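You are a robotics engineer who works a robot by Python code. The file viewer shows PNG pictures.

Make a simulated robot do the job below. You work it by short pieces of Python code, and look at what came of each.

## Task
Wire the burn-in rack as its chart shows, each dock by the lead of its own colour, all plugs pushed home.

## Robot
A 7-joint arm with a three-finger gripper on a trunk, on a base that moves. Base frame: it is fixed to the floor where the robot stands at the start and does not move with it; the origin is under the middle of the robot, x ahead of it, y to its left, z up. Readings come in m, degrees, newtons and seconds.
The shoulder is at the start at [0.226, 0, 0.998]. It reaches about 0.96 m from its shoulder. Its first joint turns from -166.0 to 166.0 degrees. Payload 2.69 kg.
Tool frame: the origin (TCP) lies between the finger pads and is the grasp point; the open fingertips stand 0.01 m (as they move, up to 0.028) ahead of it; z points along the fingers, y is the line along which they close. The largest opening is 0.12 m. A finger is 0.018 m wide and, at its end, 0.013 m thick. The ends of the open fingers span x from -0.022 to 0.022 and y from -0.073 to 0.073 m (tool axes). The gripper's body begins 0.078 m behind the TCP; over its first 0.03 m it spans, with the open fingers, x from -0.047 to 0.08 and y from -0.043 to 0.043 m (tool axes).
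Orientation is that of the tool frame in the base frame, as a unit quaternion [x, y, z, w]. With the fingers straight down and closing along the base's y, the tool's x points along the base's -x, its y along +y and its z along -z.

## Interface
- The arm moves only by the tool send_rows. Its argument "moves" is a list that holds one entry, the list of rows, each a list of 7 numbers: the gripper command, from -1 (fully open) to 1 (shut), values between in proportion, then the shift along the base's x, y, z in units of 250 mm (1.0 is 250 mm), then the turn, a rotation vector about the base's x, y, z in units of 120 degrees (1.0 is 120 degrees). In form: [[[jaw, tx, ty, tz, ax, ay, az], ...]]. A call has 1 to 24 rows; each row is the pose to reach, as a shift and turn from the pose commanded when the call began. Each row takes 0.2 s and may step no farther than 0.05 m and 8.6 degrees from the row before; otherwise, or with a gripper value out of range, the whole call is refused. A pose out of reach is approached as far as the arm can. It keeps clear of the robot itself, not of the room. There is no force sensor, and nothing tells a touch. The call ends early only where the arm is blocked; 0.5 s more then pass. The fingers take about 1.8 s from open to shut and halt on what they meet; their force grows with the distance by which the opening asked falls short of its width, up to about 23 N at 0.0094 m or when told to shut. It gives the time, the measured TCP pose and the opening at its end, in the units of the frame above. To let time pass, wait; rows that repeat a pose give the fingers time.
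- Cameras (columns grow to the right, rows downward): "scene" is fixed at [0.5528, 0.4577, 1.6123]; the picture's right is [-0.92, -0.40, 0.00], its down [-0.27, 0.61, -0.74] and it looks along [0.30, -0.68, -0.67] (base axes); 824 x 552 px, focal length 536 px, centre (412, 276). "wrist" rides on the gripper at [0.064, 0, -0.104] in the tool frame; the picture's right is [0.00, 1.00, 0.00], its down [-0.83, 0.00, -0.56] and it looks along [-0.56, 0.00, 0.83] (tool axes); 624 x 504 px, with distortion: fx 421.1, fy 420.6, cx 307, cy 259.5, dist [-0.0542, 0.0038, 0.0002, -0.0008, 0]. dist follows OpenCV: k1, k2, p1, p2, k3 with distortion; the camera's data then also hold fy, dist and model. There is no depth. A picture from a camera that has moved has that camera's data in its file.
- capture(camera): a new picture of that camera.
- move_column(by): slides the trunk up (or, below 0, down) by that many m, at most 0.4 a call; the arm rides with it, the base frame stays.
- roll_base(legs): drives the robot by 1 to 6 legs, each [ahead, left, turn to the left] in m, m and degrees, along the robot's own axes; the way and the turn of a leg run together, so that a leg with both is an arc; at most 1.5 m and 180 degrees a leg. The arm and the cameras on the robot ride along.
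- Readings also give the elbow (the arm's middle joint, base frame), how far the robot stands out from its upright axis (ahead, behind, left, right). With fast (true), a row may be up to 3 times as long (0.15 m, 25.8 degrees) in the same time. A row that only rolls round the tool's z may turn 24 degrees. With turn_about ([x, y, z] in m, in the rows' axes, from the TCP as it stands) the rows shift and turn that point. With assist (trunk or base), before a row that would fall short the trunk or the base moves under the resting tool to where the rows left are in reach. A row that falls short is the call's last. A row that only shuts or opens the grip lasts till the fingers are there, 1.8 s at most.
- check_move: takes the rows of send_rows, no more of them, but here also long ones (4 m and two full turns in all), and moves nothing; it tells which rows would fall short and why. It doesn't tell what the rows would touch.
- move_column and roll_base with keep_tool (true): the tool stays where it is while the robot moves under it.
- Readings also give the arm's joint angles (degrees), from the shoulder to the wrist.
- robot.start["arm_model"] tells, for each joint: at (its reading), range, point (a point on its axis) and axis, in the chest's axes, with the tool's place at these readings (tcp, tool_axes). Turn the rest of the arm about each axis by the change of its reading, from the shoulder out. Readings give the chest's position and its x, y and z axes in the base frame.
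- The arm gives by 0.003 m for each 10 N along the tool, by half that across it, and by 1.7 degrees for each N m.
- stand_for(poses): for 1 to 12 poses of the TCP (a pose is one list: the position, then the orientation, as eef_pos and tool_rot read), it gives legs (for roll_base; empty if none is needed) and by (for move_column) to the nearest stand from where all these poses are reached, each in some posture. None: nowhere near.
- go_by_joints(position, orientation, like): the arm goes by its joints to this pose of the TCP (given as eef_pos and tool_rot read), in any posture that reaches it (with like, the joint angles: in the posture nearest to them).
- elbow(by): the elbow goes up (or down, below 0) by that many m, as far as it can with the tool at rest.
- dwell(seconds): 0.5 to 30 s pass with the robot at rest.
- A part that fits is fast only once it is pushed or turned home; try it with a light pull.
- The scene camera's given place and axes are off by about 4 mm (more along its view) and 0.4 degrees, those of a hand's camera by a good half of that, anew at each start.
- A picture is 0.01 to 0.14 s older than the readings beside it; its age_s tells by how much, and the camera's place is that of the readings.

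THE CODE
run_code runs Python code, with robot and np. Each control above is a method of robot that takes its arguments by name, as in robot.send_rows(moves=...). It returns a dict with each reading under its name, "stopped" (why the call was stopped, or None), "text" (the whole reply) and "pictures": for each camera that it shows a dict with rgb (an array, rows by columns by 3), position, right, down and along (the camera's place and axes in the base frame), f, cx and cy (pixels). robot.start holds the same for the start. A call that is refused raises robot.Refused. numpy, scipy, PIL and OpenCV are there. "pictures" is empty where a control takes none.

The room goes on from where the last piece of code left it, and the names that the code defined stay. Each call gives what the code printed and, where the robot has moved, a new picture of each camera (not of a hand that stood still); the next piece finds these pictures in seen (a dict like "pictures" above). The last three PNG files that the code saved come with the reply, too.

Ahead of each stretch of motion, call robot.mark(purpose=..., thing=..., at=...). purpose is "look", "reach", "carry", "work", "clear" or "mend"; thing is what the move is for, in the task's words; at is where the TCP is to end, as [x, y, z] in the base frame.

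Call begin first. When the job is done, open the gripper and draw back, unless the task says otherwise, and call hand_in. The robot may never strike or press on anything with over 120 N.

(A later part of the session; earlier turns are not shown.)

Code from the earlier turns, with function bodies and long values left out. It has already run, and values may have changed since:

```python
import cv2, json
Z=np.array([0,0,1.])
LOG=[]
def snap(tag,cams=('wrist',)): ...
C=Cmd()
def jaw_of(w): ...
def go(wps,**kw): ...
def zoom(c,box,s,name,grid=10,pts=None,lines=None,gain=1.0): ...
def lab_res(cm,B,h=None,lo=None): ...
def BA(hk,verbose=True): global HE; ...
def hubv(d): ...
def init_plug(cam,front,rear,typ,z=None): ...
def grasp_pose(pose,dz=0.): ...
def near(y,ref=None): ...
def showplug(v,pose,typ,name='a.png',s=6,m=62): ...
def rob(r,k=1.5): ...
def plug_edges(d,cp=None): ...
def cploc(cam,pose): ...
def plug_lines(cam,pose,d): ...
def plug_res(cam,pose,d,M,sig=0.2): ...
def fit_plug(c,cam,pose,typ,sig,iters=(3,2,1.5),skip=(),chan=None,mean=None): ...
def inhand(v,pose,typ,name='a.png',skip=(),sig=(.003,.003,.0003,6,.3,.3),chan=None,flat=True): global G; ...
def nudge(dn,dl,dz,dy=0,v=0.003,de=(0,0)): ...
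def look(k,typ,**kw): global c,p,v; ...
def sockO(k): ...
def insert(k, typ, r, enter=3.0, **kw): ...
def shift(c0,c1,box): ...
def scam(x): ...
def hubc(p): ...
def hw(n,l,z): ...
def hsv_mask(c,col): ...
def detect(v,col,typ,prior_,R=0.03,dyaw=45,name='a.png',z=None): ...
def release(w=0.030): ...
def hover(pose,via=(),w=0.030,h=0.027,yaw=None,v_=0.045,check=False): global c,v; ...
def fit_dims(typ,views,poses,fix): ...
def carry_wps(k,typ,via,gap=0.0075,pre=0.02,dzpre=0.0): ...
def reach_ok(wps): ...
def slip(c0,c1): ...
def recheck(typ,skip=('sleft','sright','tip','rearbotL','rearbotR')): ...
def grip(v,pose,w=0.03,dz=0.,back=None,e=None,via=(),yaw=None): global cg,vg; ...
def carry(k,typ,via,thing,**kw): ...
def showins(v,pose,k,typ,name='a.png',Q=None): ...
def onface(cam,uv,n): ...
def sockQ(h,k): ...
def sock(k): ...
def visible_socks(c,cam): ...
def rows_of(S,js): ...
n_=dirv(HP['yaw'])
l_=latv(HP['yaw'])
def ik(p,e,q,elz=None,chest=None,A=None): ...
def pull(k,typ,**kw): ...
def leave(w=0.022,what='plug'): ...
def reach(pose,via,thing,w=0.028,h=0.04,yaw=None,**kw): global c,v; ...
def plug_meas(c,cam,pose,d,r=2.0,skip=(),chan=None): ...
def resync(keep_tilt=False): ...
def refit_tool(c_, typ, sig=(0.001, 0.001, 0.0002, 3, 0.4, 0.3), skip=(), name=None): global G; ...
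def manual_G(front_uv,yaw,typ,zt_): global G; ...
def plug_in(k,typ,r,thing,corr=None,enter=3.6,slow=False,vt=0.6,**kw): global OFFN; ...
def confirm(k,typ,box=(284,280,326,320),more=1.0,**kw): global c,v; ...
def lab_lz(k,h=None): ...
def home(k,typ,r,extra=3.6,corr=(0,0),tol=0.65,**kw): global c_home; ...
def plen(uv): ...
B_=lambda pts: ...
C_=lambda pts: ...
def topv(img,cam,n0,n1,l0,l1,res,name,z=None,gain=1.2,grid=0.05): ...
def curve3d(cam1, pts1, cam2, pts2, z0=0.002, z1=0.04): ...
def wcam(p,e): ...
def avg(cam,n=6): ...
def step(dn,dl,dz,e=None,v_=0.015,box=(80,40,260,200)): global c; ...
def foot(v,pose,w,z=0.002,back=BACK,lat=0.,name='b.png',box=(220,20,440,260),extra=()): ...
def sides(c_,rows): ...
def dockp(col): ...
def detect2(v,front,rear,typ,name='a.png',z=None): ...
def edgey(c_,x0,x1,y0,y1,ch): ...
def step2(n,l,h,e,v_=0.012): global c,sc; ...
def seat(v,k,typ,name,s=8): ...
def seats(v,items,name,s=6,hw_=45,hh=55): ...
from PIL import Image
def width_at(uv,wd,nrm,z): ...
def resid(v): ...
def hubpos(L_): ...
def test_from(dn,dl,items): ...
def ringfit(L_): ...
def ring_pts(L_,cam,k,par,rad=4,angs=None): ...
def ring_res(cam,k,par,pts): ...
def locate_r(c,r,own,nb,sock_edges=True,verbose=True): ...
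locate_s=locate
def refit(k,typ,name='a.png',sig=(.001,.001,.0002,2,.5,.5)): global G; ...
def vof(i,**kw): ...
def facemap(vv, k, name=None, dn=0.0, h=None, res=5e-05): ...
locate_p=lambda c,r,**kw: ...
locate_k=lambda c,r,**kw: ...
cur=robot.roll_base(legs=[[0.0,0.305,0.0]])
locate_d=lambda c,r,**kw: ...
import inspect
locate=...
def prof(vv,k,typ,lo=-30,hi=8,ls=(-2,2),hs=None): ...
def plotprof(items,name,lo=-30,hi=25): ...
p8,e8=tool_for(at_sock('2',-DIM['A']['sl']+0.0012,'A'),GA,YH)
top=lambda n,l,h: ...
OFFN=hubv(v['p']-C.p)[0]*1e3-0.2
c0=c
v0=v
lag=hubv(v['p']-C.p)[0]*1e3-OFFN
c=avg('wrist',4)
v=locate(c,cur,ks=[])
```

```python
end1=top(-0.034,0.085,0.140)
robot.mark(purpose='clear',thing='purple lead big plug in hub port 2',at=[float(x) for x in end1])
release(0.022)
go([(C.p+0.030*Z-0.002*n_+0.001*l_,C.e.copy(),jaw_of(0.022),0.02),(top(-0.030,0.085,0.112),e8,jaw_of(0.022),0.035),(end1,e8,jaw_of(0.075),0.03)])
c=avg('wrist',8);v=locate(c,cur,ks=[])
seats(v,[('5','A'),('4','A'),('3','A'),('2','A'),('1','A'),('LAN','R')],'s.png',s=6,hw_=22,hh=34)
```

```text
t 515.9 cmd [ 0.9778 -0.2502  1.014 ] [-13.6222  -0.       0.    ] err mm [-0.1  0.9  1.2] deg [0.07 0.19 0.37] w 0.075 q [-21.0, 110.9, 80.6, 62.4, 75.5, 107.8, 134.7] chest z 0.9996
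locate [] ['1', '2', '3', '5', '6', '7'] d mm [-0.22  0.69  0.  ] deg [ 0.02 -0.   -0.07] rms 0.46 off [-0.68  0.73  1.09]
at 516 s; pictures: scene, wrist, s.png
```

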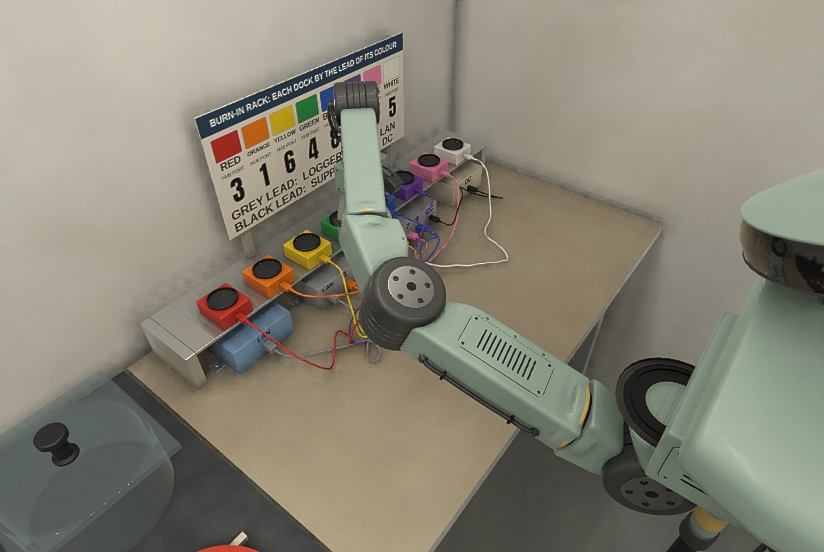

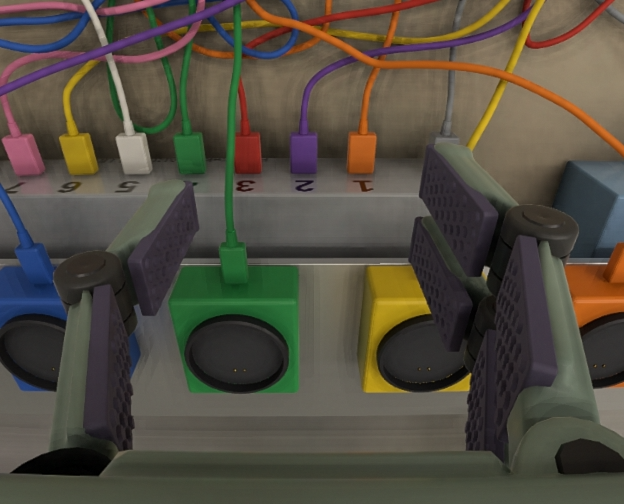

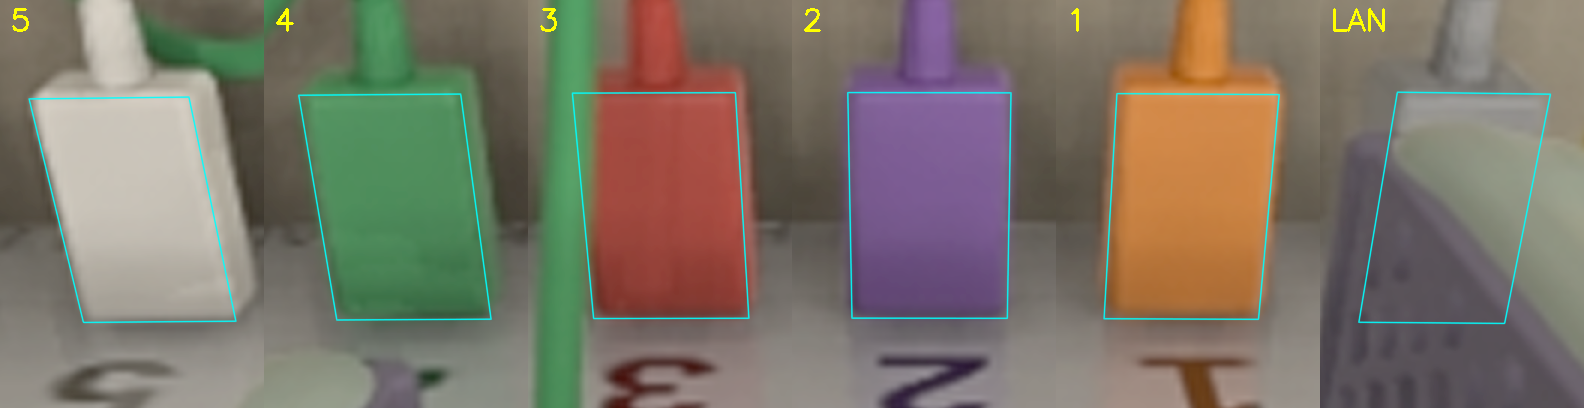

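```python
seats(v,[('7','A'),('6','A'),('blue','C'),('green','C')],'s.png',s=7,hw_=26,hh=42)
plotprof([(k,)+prof(v,k,'A',hi=25) for k in ['1','2','3','6','7']],'p.png')
vr=locate_r(c,cur,'green',['blue','yellow'],False)
plotprof([(k,)+prof(vr,k,'C',hi=25) for k in ['green','blue']],'p2.png')
```

```text
locate_r d mm [-0.47  0.55 -0.06] deg [ 0.09 -0.01 -0.02] [('green', 43, 0.17), ('blue', 15, 0.13), ('yellow', 39, 0.05)] off [-0.89  0.54  1.02]
at 516 s; pictures: s.png, p.png, p2.png
```

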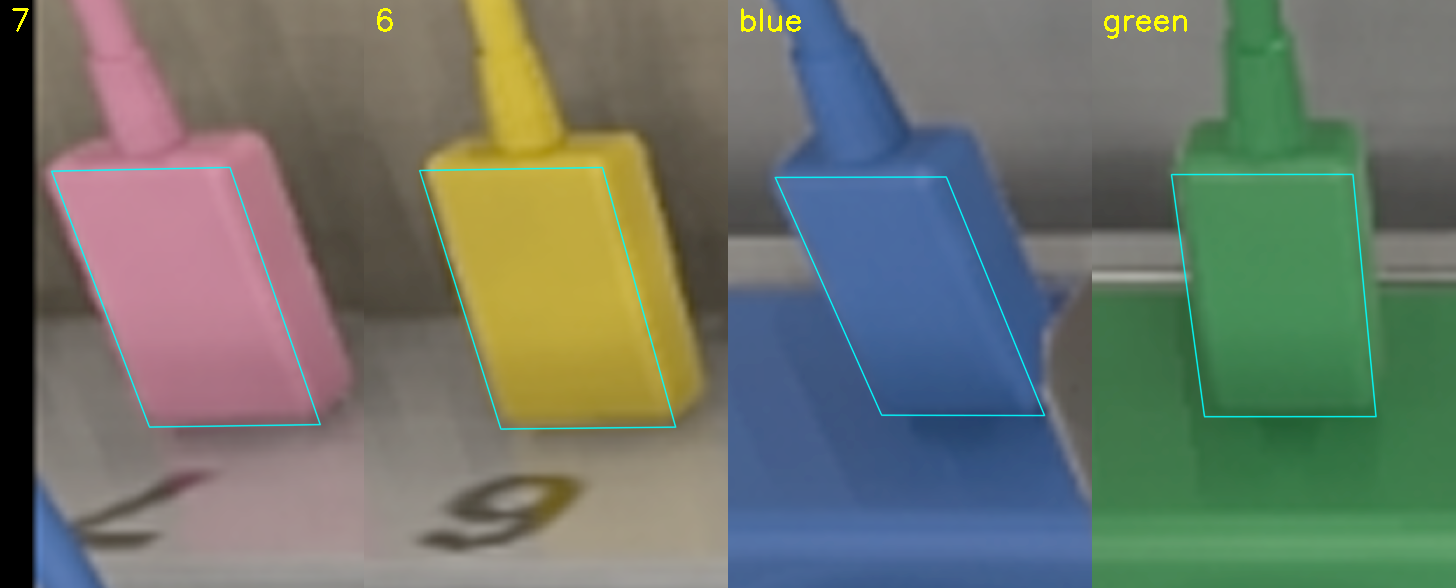

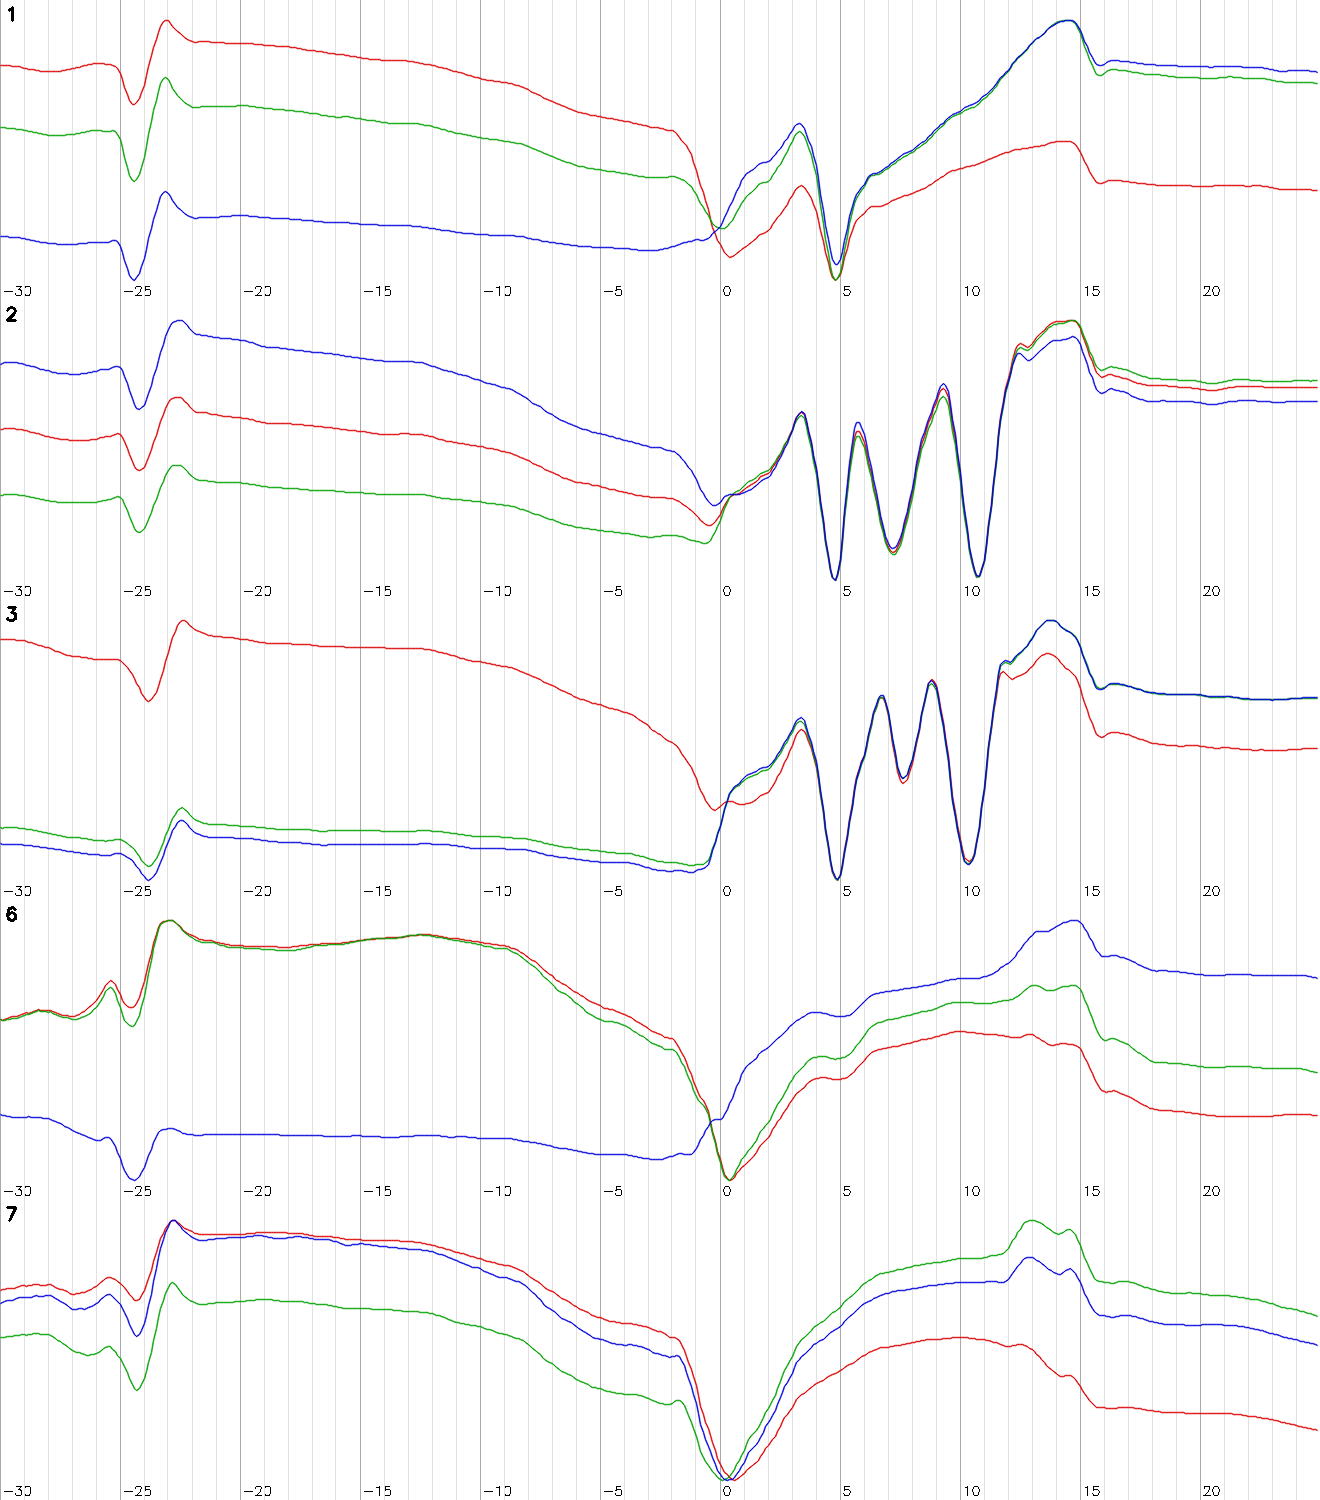

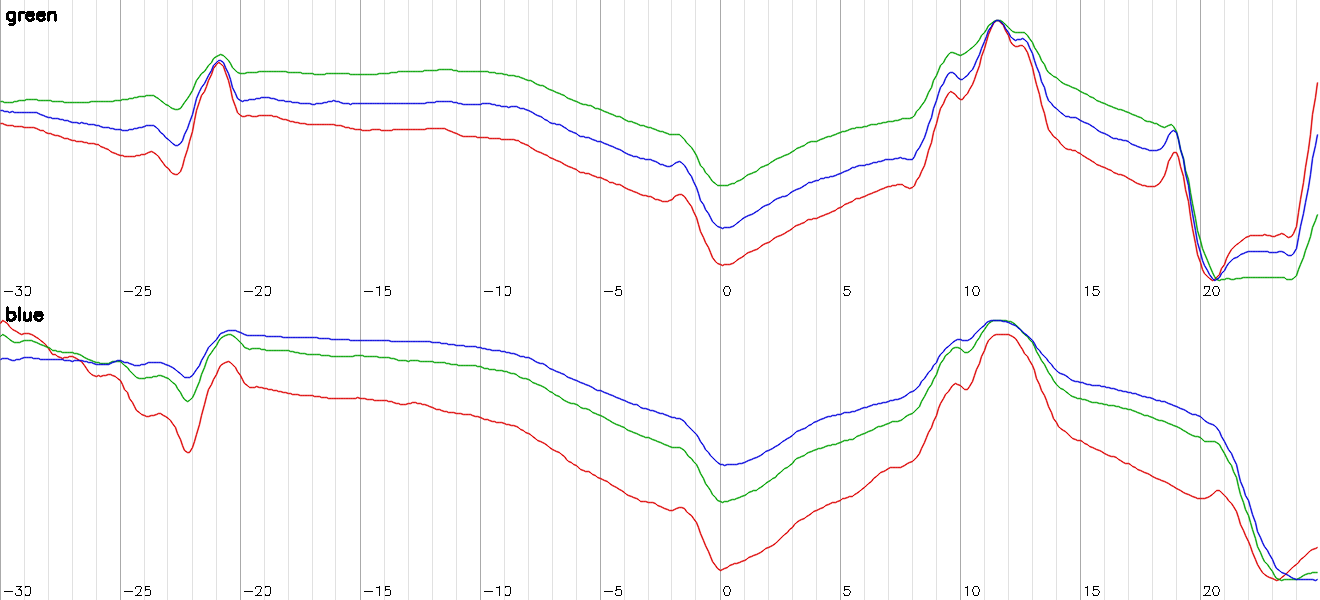

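```python
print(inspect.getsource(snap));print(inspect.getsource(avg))
found=[]
def walk(nm,o,d=0):
    if isinstance(o,dict):
        if 'rgb' in o and hasattr(o['rgb'],'shape'):
            if o['rgb'].shape[:2]==(552,824): found.append((nm,o))
        elif d<3:
            for k_,x_ in list(o.items()): walk(nm+'/'+str(k_),x_,d+1)
    elif isinstance(o,(list,tuple)) and d<3 and len(o)<600:
        for i_,x_ in enumerate(o): walk(nm+'/'+str(i_),x_,d+1)
for k_,x_ in list(globals().items()):
    if not k_.startswith('__') and k_ not in ('found',): walk(k_,x_)
print([(n,[k for k in o.keys()][-3:]) for n,o in found])
import os,glob
print(sorted(glob.glob('*'),key=os.path.getmtime)[-60:])
```

```text
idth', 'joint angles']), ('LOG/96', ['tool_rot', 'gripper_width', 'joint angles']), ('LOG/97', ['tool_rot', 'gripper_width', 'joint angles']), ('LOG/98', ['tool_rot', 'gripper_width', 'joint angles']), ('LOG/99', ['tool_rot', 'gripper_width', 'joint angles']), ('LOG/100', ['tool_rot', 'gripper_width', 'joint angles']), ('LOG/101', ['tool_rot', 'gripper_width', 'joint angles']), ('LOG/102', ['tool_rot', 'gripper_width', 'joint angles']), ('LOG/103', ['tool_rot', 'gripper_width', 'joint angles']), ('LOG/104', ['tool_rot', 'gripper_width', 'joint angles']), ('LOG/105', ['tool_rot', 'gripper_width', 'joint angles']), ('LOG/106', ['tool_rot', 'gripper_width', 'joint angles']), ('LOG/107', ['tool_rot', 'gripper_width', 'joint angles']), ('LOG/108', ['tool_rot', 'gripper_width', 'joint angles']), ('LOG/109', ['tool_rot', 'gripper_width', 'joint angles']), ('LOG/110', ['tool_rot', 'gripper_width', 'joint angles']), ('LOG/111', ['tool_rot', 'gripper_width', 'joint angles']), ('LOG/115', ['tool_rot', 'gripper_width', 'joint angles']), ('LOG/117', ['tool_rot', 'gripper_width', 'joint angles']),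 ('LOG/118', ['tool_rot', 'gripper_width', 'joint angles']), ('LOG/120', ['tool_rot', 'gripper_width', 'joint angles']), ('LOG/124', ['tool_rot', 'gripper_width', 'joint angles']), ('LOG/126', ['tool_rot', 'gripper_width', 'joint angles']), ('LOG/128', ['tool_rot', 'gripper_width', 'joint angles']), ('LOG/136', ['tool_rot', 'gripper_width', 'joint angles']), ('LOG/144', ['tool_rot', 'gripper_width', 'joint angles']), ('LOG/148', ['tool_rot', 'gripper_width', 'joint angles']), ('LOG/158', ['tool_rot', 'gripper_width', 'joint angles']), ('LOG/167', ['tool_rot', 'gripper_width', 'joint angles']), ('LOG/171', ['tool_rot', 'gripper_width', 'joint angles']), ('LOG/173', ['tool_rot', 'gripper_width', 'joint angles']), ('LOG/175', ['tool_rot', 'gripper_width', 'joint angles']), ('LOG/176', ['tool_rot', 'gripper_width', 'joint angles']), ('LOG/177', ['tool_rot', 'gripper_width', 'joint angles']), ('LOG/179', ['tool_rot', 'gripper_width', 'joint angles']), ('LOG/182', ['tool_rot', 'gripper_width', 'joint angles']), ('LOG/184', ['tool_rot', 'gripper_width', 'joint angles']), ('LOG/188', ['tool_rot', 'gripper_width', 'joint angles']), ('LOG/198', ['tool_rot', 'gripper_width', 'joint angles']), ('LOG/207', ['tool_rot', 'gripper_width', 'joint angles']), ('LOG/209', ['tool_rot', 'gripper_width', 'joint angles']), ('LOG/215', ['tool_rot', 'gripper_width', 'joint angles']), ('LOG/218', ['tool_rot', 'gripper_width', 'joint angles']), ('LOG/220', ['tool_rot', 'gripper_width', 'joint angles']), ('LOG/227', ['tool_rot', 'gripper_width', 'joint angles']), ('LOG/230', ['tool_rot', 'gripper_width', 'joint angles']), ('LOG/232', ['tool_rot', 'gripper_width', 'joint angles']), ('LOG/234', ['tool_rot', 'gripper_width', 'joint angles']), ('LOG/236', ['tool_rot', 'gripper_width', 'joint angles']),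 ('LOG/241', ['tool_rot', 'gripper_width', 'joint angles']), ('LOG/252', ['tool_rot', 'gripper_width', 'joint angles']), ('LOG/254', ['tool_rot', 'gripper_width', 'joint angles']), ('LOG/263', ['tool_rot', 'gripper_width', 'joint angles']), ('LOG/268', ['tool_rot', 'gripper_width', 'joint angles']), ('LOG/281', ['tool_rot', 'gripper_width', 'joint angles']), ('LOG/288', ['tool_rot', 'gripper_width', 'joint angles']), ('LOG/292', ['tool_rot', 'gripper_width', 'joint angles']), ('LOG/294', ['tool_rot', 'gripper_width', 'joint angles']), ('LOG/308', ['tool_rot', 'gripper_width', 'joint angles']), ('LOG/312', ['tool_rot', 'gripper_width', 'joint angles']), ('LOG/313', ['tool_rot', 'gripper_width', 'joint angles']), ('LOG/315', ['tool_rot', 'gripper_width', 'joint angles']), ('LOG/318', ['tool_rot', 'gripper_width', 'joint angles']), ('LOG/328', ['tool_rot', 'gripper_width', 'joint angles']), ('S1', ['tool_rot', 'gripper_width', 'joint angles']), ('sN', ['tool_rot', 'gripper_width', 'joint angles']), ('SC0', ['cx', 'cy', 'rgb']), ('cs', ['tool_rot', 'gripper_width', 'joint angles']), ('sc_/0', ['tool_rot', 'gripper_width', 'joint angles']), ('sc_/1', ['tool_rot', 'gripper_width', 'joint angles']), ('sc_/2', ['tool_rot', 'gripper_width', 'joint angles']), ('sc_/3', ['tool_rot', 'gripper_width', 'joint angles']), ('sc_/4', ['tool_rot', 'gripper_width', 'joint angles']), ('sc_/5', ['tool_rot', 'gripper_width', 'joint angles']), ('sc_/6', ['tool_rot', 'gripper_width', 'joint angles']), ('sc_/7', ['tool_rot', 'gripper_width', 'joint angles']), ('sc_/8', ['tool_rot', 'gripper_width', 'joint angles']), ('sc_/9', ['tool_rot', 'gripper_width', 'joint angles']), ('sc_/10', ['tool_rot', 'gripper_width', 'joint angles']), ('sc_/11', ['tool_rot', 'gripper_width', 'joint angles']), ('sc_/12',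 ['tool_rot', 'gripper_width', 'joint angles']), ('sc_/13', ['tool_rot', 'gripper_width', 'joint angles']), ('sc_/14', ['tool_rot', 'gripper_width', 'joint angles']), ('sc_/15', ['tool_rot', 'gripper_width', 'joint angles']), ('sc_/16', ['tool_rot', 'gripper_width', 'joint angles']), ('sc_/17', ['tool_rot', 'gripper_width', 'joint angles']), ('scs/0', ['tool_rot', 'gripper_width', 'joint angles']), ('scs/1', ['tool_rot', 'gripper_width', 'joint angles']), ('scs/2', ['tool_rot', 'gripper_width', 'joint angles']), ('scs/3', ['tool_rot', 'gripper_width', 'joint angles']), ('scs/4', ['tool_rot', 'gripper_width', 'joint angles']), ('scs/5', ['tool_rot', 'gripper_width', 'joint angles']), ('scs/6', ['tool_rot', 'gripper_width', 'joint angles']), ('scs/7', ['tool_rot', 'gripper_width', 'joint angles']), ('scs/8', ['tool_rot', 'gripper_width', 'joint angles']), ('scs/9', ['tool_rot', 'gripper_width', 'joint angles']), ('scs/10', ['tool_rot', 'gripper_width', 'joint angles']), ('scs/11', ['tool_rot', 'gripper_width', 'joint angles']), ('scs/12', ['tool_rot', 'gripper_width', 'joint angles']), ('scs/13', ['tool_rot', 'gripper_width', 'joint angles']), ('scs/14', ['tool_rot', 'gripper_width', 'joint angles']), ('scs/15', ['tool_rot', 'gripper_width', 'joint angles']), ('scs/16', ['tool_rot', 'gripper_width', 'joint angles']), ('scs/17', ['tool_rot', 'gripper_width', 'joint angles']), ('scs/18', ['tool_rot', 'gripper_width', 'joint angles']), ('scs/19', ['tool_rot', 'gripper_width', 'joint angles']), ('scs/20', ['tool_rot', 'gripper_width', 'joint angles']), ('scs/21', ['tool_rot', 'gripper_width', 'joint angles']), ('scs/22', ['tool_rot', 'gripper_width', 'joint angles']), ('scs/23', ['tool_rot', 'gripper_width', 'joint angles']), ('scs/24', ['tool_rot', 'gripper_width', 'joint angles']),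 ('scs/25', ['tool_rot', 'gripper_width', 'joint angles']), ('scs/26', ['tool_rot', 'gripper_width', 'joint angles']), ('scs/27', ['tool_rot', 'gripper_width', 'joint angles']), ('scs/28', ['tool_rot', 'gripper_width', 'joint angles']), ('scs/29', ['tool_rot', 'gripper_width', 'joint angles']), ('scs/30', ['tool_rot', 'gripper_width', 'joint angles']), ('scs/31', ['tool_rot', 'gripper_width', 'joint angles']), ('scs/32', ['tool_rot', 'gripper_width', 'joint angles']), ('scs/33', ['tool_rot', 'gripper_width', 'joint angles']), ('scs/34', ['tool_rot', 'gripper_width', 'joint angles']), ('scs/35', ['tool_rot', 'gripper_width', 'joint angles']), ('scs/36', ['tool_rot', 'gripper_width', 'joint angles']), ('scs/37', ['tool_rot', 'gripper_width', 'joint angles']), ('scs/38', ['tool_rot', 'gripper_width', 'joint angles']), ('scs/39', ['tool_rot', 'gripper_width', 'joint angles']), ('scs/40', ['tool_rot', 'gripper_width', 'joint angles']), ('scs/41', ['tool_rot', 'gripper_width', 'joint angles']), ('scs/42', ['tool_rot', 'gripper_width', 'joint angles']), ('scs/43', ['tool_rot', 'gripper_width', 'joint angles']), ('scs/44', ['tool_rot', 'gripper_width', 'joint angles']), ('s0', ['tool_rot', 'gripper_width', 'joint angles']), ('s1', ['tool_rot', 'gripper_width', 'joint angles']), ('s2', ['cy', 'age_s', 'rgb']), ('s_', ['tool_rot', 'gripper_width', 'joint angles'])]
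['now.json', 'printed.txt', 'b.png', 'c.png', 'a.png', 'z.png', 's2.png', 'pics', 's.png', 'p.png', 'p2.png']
at 516 s; pictures: none, as the robot has not moved
```

```python
print(len(LOG),list(LOG[-1].keys()))
for i in range(270,len(LOG)):
    o=LOG[i]
    print(i,'scene' if o['rgb'].shape[1]==824 else 'wrist',o.get('time'),np.round(hubc(np.array(o['eef_pos'])),3),o.get('gripper_width'))
print(len(os.listdir('pics')),sorted(os.listdir('pics'))[-10:])
```

```text
336 ['position', 'right', 'down', 'along', 'f', 'cx', 'cy', 'fy', 'dist', 'model', 'age_s', 'rgb', 'tag', 'cam', 'eef_pos', 'tool_rot', 'gripper_width', 'joint angles']
270 wrist None [-0.039 -0.015  0.025] 0.0161
271 wrist None [-0.031 -0.018  0.027] 0.0161
272 wrist None [-0.03  -0.017  0.026] 0.0161
273 wrist None [-0.025 -0.017  0.026] 0.0161
274 wrist None [-0.025 -0.017  0.025] 0.0161
275 wrist None [-0.025 -0.017  0.025] 0.0161
276 wrist None [-0.025 -0.119  0.049] 0.0236
277 wrist None [-0.026 -0.118  0.024] 0.0165
278 wrist None [-0.022 -0.118  0.025] 0.0165
279 wrist None [-0.022 -0.118  0.025] 0.0165
280 wrist None [-0.023 -0.118  0.025] 0.0165
281 scene None [-0.023 -0.118  0.025] 0.0165
282 wrist None [-0.023 -0.12   0.024] 0.022
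283 wrist None [-0.025 -0.168  0.023] 0.022
284 wrist None [-0.025 -0.168  0.024] 0.0113
285 wrist None [-0.024 -0.167  0.024] 0.0113
286 wrist None [-0.024 -0.167  0.024] 0.0113
287 wrist None [-0.024 -0.167  0.023] 0.0113
288 scene None [-0.024 -0.167  0.023] 0.0113
289 wrist None [-0.237  0.051  0.038] 0.0251
290 wrist None [-0.241  0.051  0.003] 0.0126
291 wrist None [-0.114 -0.068  0.128] 0.0126
292 scene None [-0.114 -0.068  0.128] 0.0126
293 wrist None [-0.009 -0.15   0.099] 0.0126
294 scene None [-0.009 -0.15   0.099] 0.0126
295 wrist None [-0.003 -0.148  0.097] 0.0126
296 wrist None [ 0.001 -0.151  0.096] 0.0126
297 wrist None [ 0.004 -0.15   0.097] 0.0126
298 wrist None [ 0.005 -0.15   0.097] 0.0126
299 wrist None [ 0.005 -0.15   0.097] 0.0126
300 wrist None [ 0.004 -0.15   0.096] 0.0126
301 wrist None [ 0.004 -0.15   0.096] 0.0126
302 wrist None [ 0.004 -0.15   0.096] 0.0214
303 wrist None [ 0.006 -0.247  0.097] 0.025
304 wrist None [ 0.005 -0.25   0.097] 0.0131
305 wrist None [ 0.005 -0.25   0.097] 0.0131
306 wrist None [ 0.005 -0.25   0.097] 0.0131
307 wrist None [ 0.004 -0.251  0.097] 0.0216
308 scene None [ 0.004 -0.251  0.097] 0.0216
309 wrist None [-0.033  0.067  0.136] 0.0248
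310 wrist None [-0.033  0.067  0.136] 0.0248
311 wrist None [-0.22   0.376  0.033] 0.0215
312 scene None [-0.335  0.436  0.018] 0.0072
313 scene None [-0.317  0.437  0.013] 0.0072
314 wrist None [-0.303  0.409  0.044] 0.0253
315 scene None [-0.303  0.409  0.044] 0.0253
316 wrist None [-0.309  0.42   0.003] 0.0129
317 wrist None [-0.007  0.351  0.098] 0.0129
318 scene None [-0.007  0.351  0.098] 0.0129
319 wrist None [-0.003  0.35   0.097] 0.0129
320 wrist None [0.001 0.351 0.098] 0.0129
321 wrist None [0.001 0.35  0.098] 0.0129
322 wrist None [0.001 0.35  0.098] 0.0129
323 wrist None [0.006 0.352 0.097] 0.0129
324 wrist None [0.006 0.352 0.097] 0.0129
325 wrist None [0.006 0.352 0.097] 0.0129
326 wrist None [0.006 0.352 0.097] 0.0129
327 wrist None [0.006 0.352 0.097] 0.0129
328 scene None [0.006 0.352 0.097] 0.0129
329 wrist None [0.001 0.35  0.124] 0.0218
330 wrist None [-0.026  0.087  0.052] 0.0218
331 wrist None [-0.024  0.086  0.027] 0.0164
332 wrist None [-0.024  0.085  0.026] 0.0164
333 wrist None [-0.024  0.085  0.027] 0.0161
334 wrist None [-0.024  0.085  0.026] 0.0161
335 wrist None [-0.034  0.086  0.141] 0.075
2242 ['995_wrist.json', '995_wrist.png', '996_wrist.json', '996_wrist.png', '997_wrist.json', '997_wrist.png', '998_wrist.json', '998_wrist.png', '999_wrist.json', '999_wrist.png']
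at 516 s; pictures: none, as the robot has not moved
```

```python
cs=avg('scene',8)
ids=[288,308,312,315,328]
tiles=[]
for o,t in [(LOG[i],str(i)) for i in ids]+[(cs,'now')]:
    im=zoom(o,(380,135,510,255),4,None,grid=0,gain=1.2);cv2.putText(im,t,(5,25),0,0.8,(255,255,0),2);tiles.append(im)
Image.fromarray(np.vstack([np.hstack(tiles[:3]),np.hstack(tiles[3:])])).save('z.png')
```

```text
at 516 s; pictures: z.png
```

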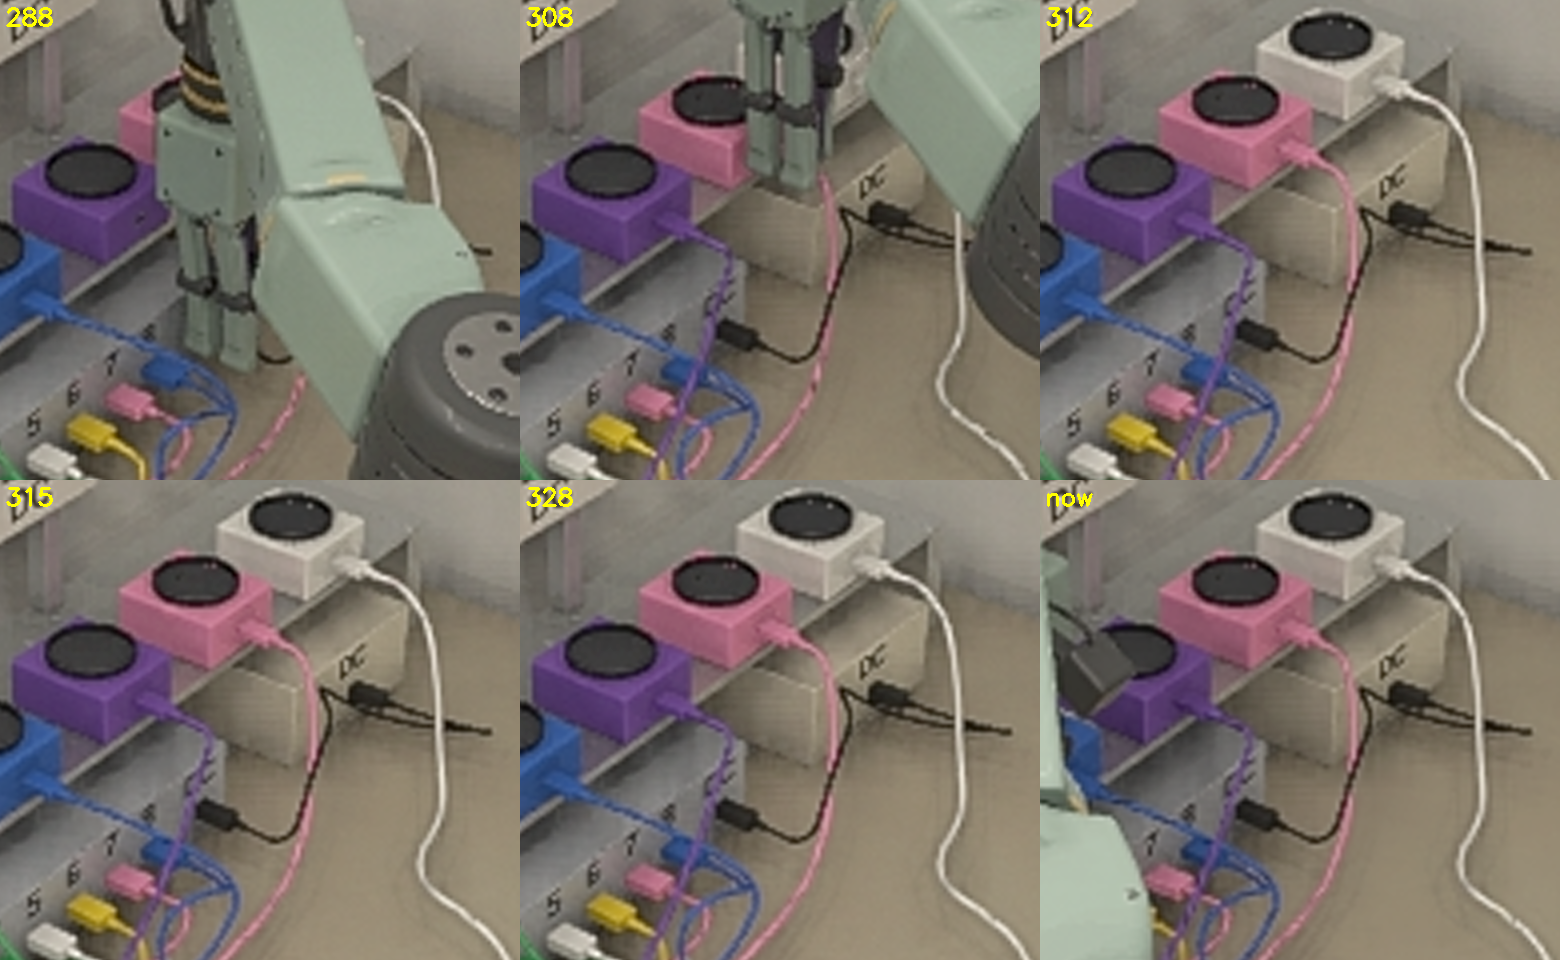

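```python
mid=top(-0.055,0.135,0.160);fin=top(-0.17,0.19,0.24)
print(reach_ok([(mid,e8,-1),(fin,e8,-1)]))
robot.mark(purpose='clear',thing='burn-in rack',at=[float(x) for x in fin])
go([(mid,e8,-1,0.02)])
c=avg('wrist',8);v=locate(c,cur,ks=[]);vr=locate_r(c,cur,'yellow',['green','orange'],False)
seats(vr,[('green','C'),('yellow','C'),('LAN','R'),('1','A')],'s.png',s=7,hw_=26,hh=42)
plotprof([(k,)+prof(vr,k,'C',hi=25) for k in ['green','yellow']]+[(k,)+prof(v,k,'A',hi=25) for k in ['1','2','3']],'p.png')
```

```text
True
t 517.4 cmd [ 0.9691 -0.1967  1.034 ] [-13.6222  -0.       0.    ] err mm [ 0.3  1.9 -1.3] deg [0.07 0.31 0.27] w 0.1195 q [-29.7, 112.1, 77.2, 69.2, 73.3, 109.2, 135.2] chest z 0.9996
locate [] ['1', '2', '3', '6'] d mm [-0.13  0.8  -0.27] deg [ 0.07 -0.   -0.07] rms 0.52 off [-0.4   1.7  -0.25]
locate_r d mm [-0.48  0.66  0.11] deg [ 0.17 -0.01 -0.03] [('yellow', 51, 0.11), ('green', 46, 0.2), ('orange', 38, 0.07)] off [-0.7   1.48  0.13]
at 517 s; pictures: scene, wrist, s.png, p.png
```

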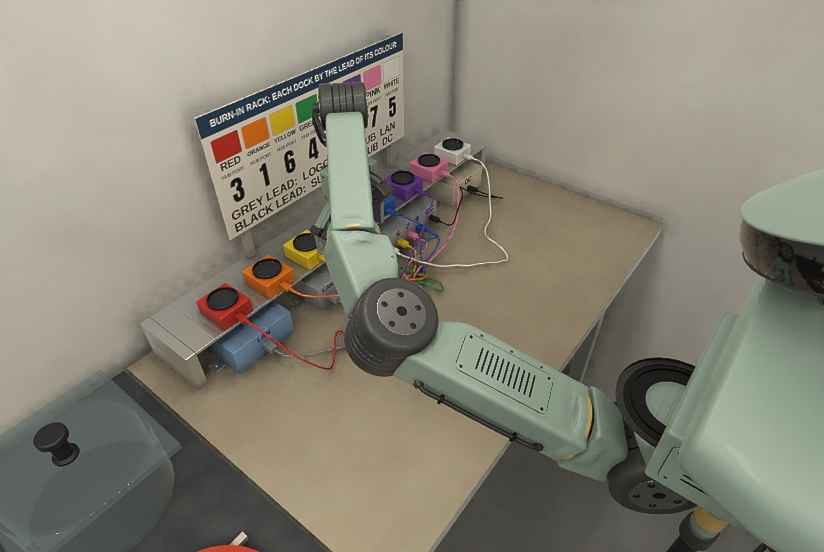

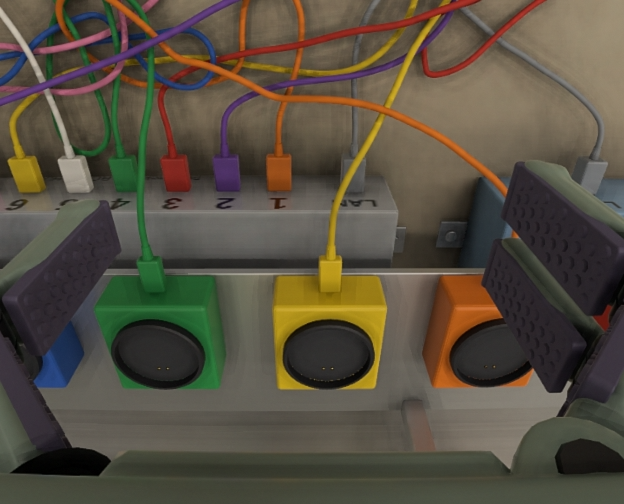

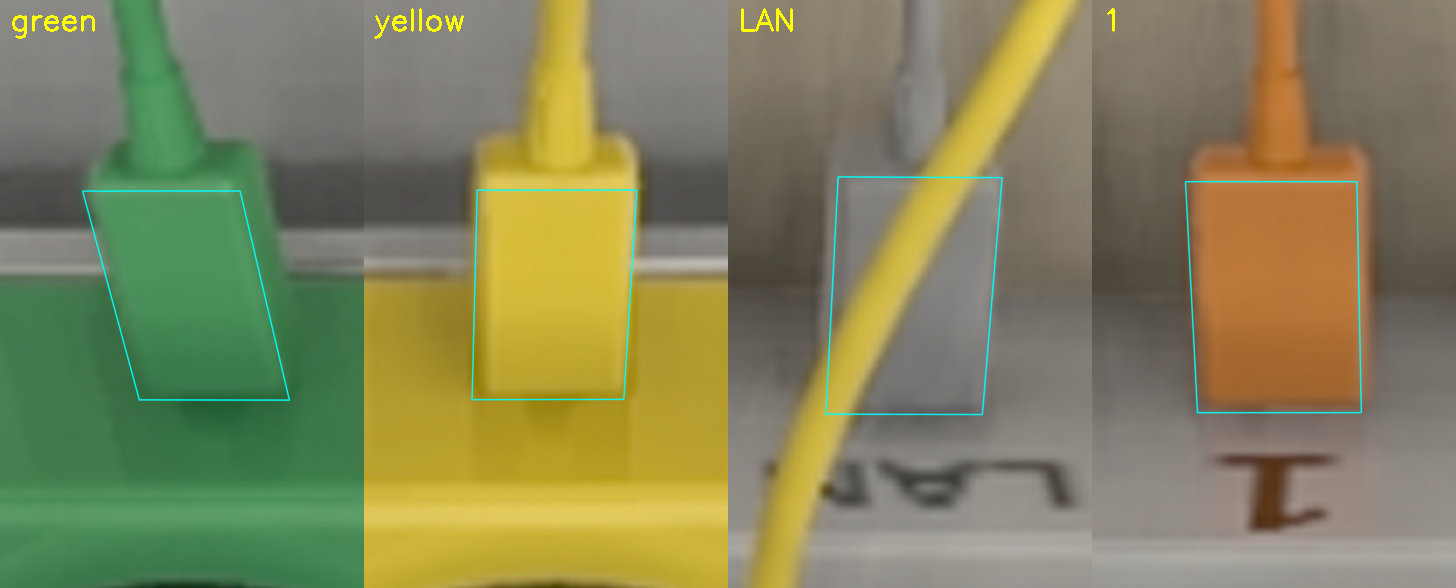

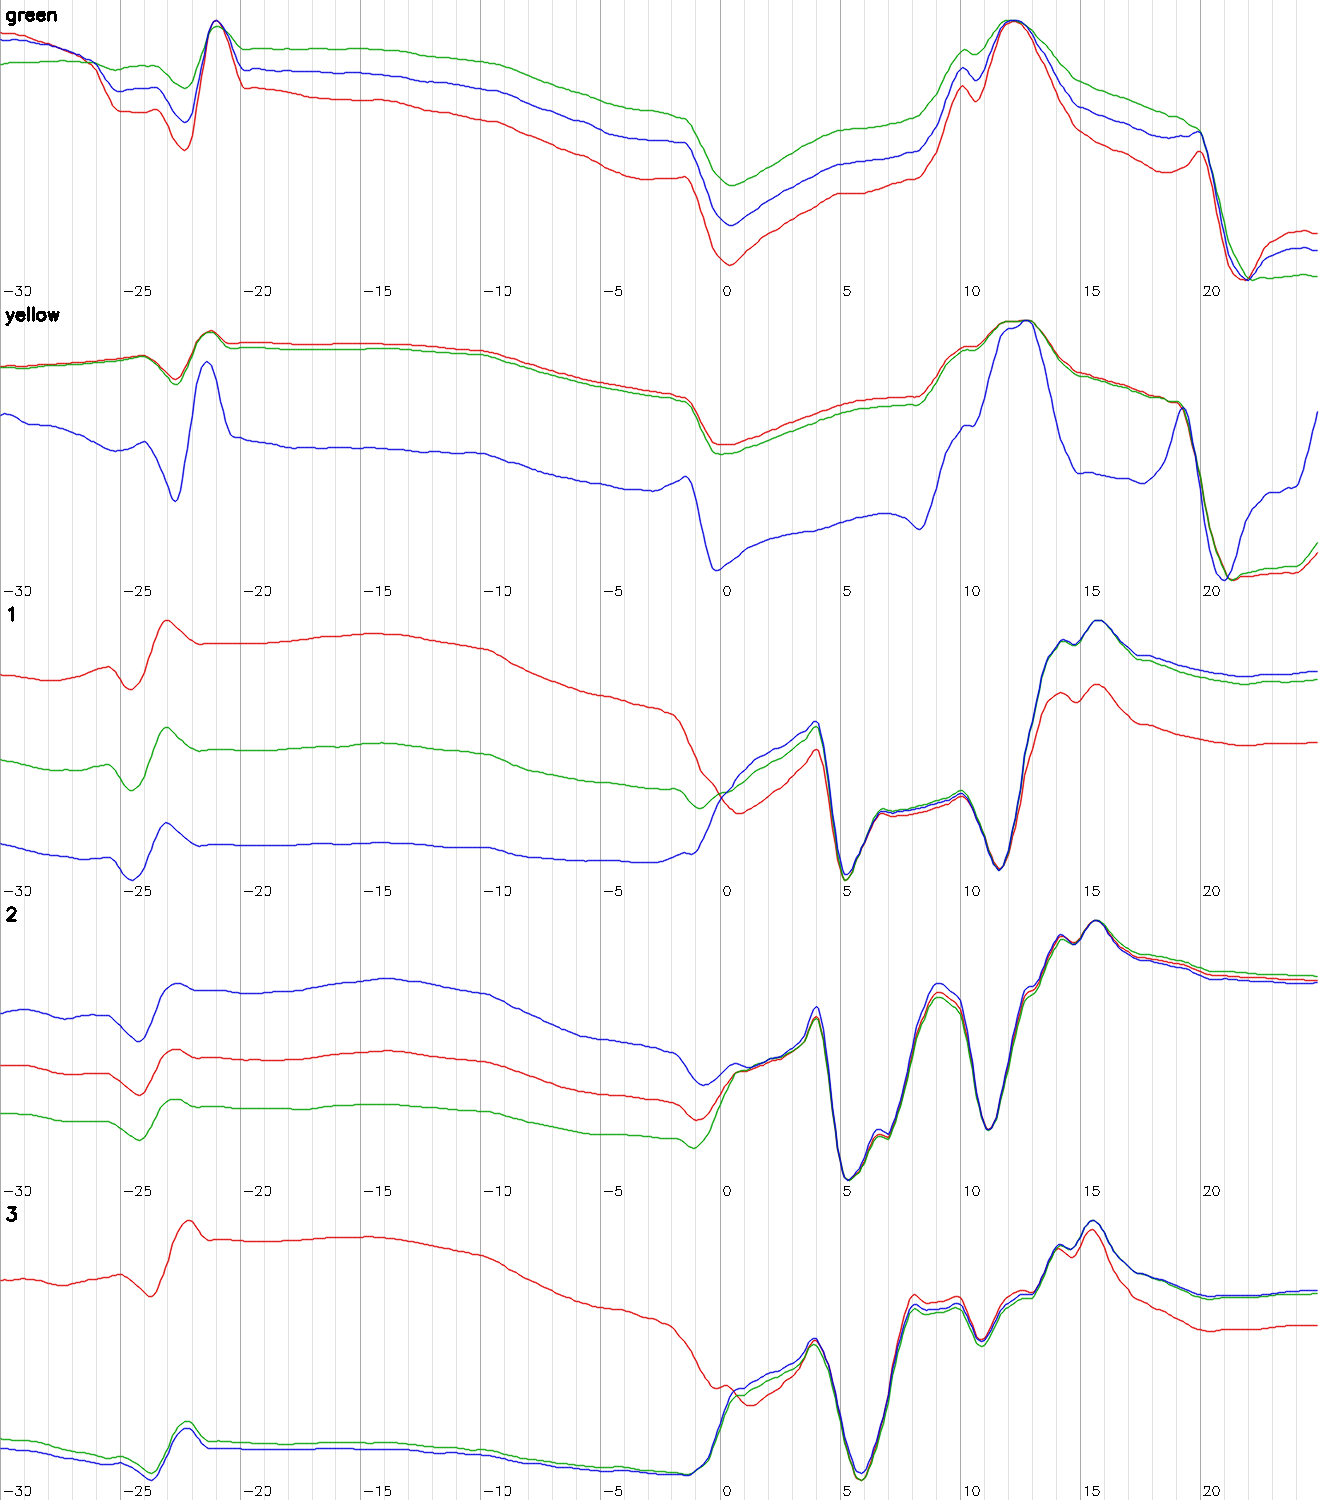

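```python
for i,o in enumerate(LOG):
    if o['rgb'].shape[1]==624:
        h=hubc(np.array(o['eef_pos']))
        if h[0]>-0.07 and -0.02<h[1]<0.2 and h[2]<0.17: print(i,np.round(h,3),o['gripper_width'],end=' | ')
```

```text
5 [-0.039  0.168  0.023] 0.015 | 6 [-0.035  0.168  0.026] 0.015 | 7 [-0.031  0.168  0.026] 0.015 | 8 [-0.023  0.168  0.025] 0.015 | 9 [-0.023  0.168  0.025] 0.015 | 10 [-0.023  0.168  0.024] 0.015 | 131 [-0.043  0.017  0.024] 0.0159 | 132 [-0.031  0.017  0.027] 0.0159 | 133 [-0.026  0.017  0.024] 0.0159 | 134 [-0.026  0.018  0.024] 0.0159 | 139 [-0.04   0.119  0.024] 0.0164 | 140 [-0.04   0.119  0.024] 0.0164 | 141 [-0.032  0.12   0.025] 0.0164 | 142 [-0.026  0.118  0.025] 0.0164 | 143 [-0.026  0.118  0.025] 0.0164 | 147 [-0.007  0.149  0.097] 0.0129 | 149 [-0.002  0.151  0.099] 0.0129 | 150 [0.002 0.151 0.098] 0.0129 | 151 [0.002 0.151 0.098] 0.0129 | 152 [0.003 0.15  0.098] 0.0129 | 153 [0.006 0.149 0.099] 0.0129 | 154 [0.006 0.149 0.098] 0.0129 | 157 [-0.04   0.084  0.024] 0.016 | 159 [-0.031  0.086  0.025] 0.016 | 160 [-0.024  0.084  0.025] 0.016 | 161 [-0.024  0.084  0.025] 0.016 | 162 [-0.024  0.084  0.025] 0.016 | 163 [-0.025  0.086  0.026] 0.022 | 187 [-0.04   0.051  0.025] 0.0161 | 189 [-0.031  0.05   0.027] 0.0161 | 190 [-0.024  0.051  0.026] 0.0161 | 191 [-0.024  0.051  0.026] 0.0161 | 219 [-0.008  0.051  0.097] 0.0128 | 221 [-0.003  0.049  0.098] 0.0128 | 222 [0.001 0.05  0.097] 0.0128 | 223 [0.002 0.05  0.097] 0.0128 | 224 [0.004 0.051 0.098] 0.0128 | 225 [0.004 0.051 0.097] 0.0128 | 226 [0.004 0.051 0.097] 0.0128 | 267 [-0.044 -0.018  0.062] 0.0161 | 269 [-0.039 -0.015  0.025] 0.0161 | 270 [-0.039 -0.015  0.025] 0.0161 | 271 [-0.031 -0.018  0.027] 0.0161 | 272 [-0.03  -0.017  0.026] 0.0161 | 273 [-0.025 -0.017  0.026] 0.0161 | 274 [-0.025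 -0.017  0.025] 0.0161 | 275 [-0.025 -0.017  0.025] 0.0161 | 309 [-0.033  0.067  0.136] 0.0248 | 310 [-0.033  0.067  0.136] 0.0248 | 330 [-0.026  0.087  0.052] 0.0218 | 331 [-0.024  0.086  0.027] 0.0164 | 332 [-0.024  0.085  0.026] 0.0164 | 333 [-0.024  0.085  0.027] 0.0161 | 334 [-0.024  0.085  0.026] 0.0161 | 335 [-0.034  0.086  0.141] 0.075 | 337 [-0.055  0.137  0.159] 0.1195 |
at 517 s; pictures: none, as the robot has not moved
```

```python
items=[]
for i in [142,143,191,310,335]:
    vv=locate_s(LOG[i],None,ks=[])
    items.append((str(i),)+prof(vv,'1','A',hi=25))
plotprof(items,'p.png')
```

```text
locate [] ['1', '3'] d mm [-0.02 -0.33  0.12] deg [-0.06  0.01  0.11] rms 0.76 off [  29.88  -16.85 -134.66]
locate [] ['1', '3'] d mm [-0.24 -0.57 -0.1 ] deg [-0.07  0.01  0.09] rms 0.78 off [  29.4   -16.96 -135.04]
locate [] ['1', '3', '5'] d mm [-0.75  0.33 -0.56] deg [ 0.    0.   -0.09] rms 0.64 off [  30.1   -84.41 -134.07]
locate [] ['4', '5', '6'] d mm [-0.3  -0.65  0.79] deg [-0.02  0.    0.  ] rms 0.2 off [ 22.69 -68.8  -22.53]
locate [] ['1', '2', '3', '5', '6', '7'] d mm [-0.7   0.55 -0.1 ] deg [ 0.02  0.   -0.06] rms 0.56 off [ 20.35 -49.29 -18.97]
at 517 s; pictures: p.png
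```

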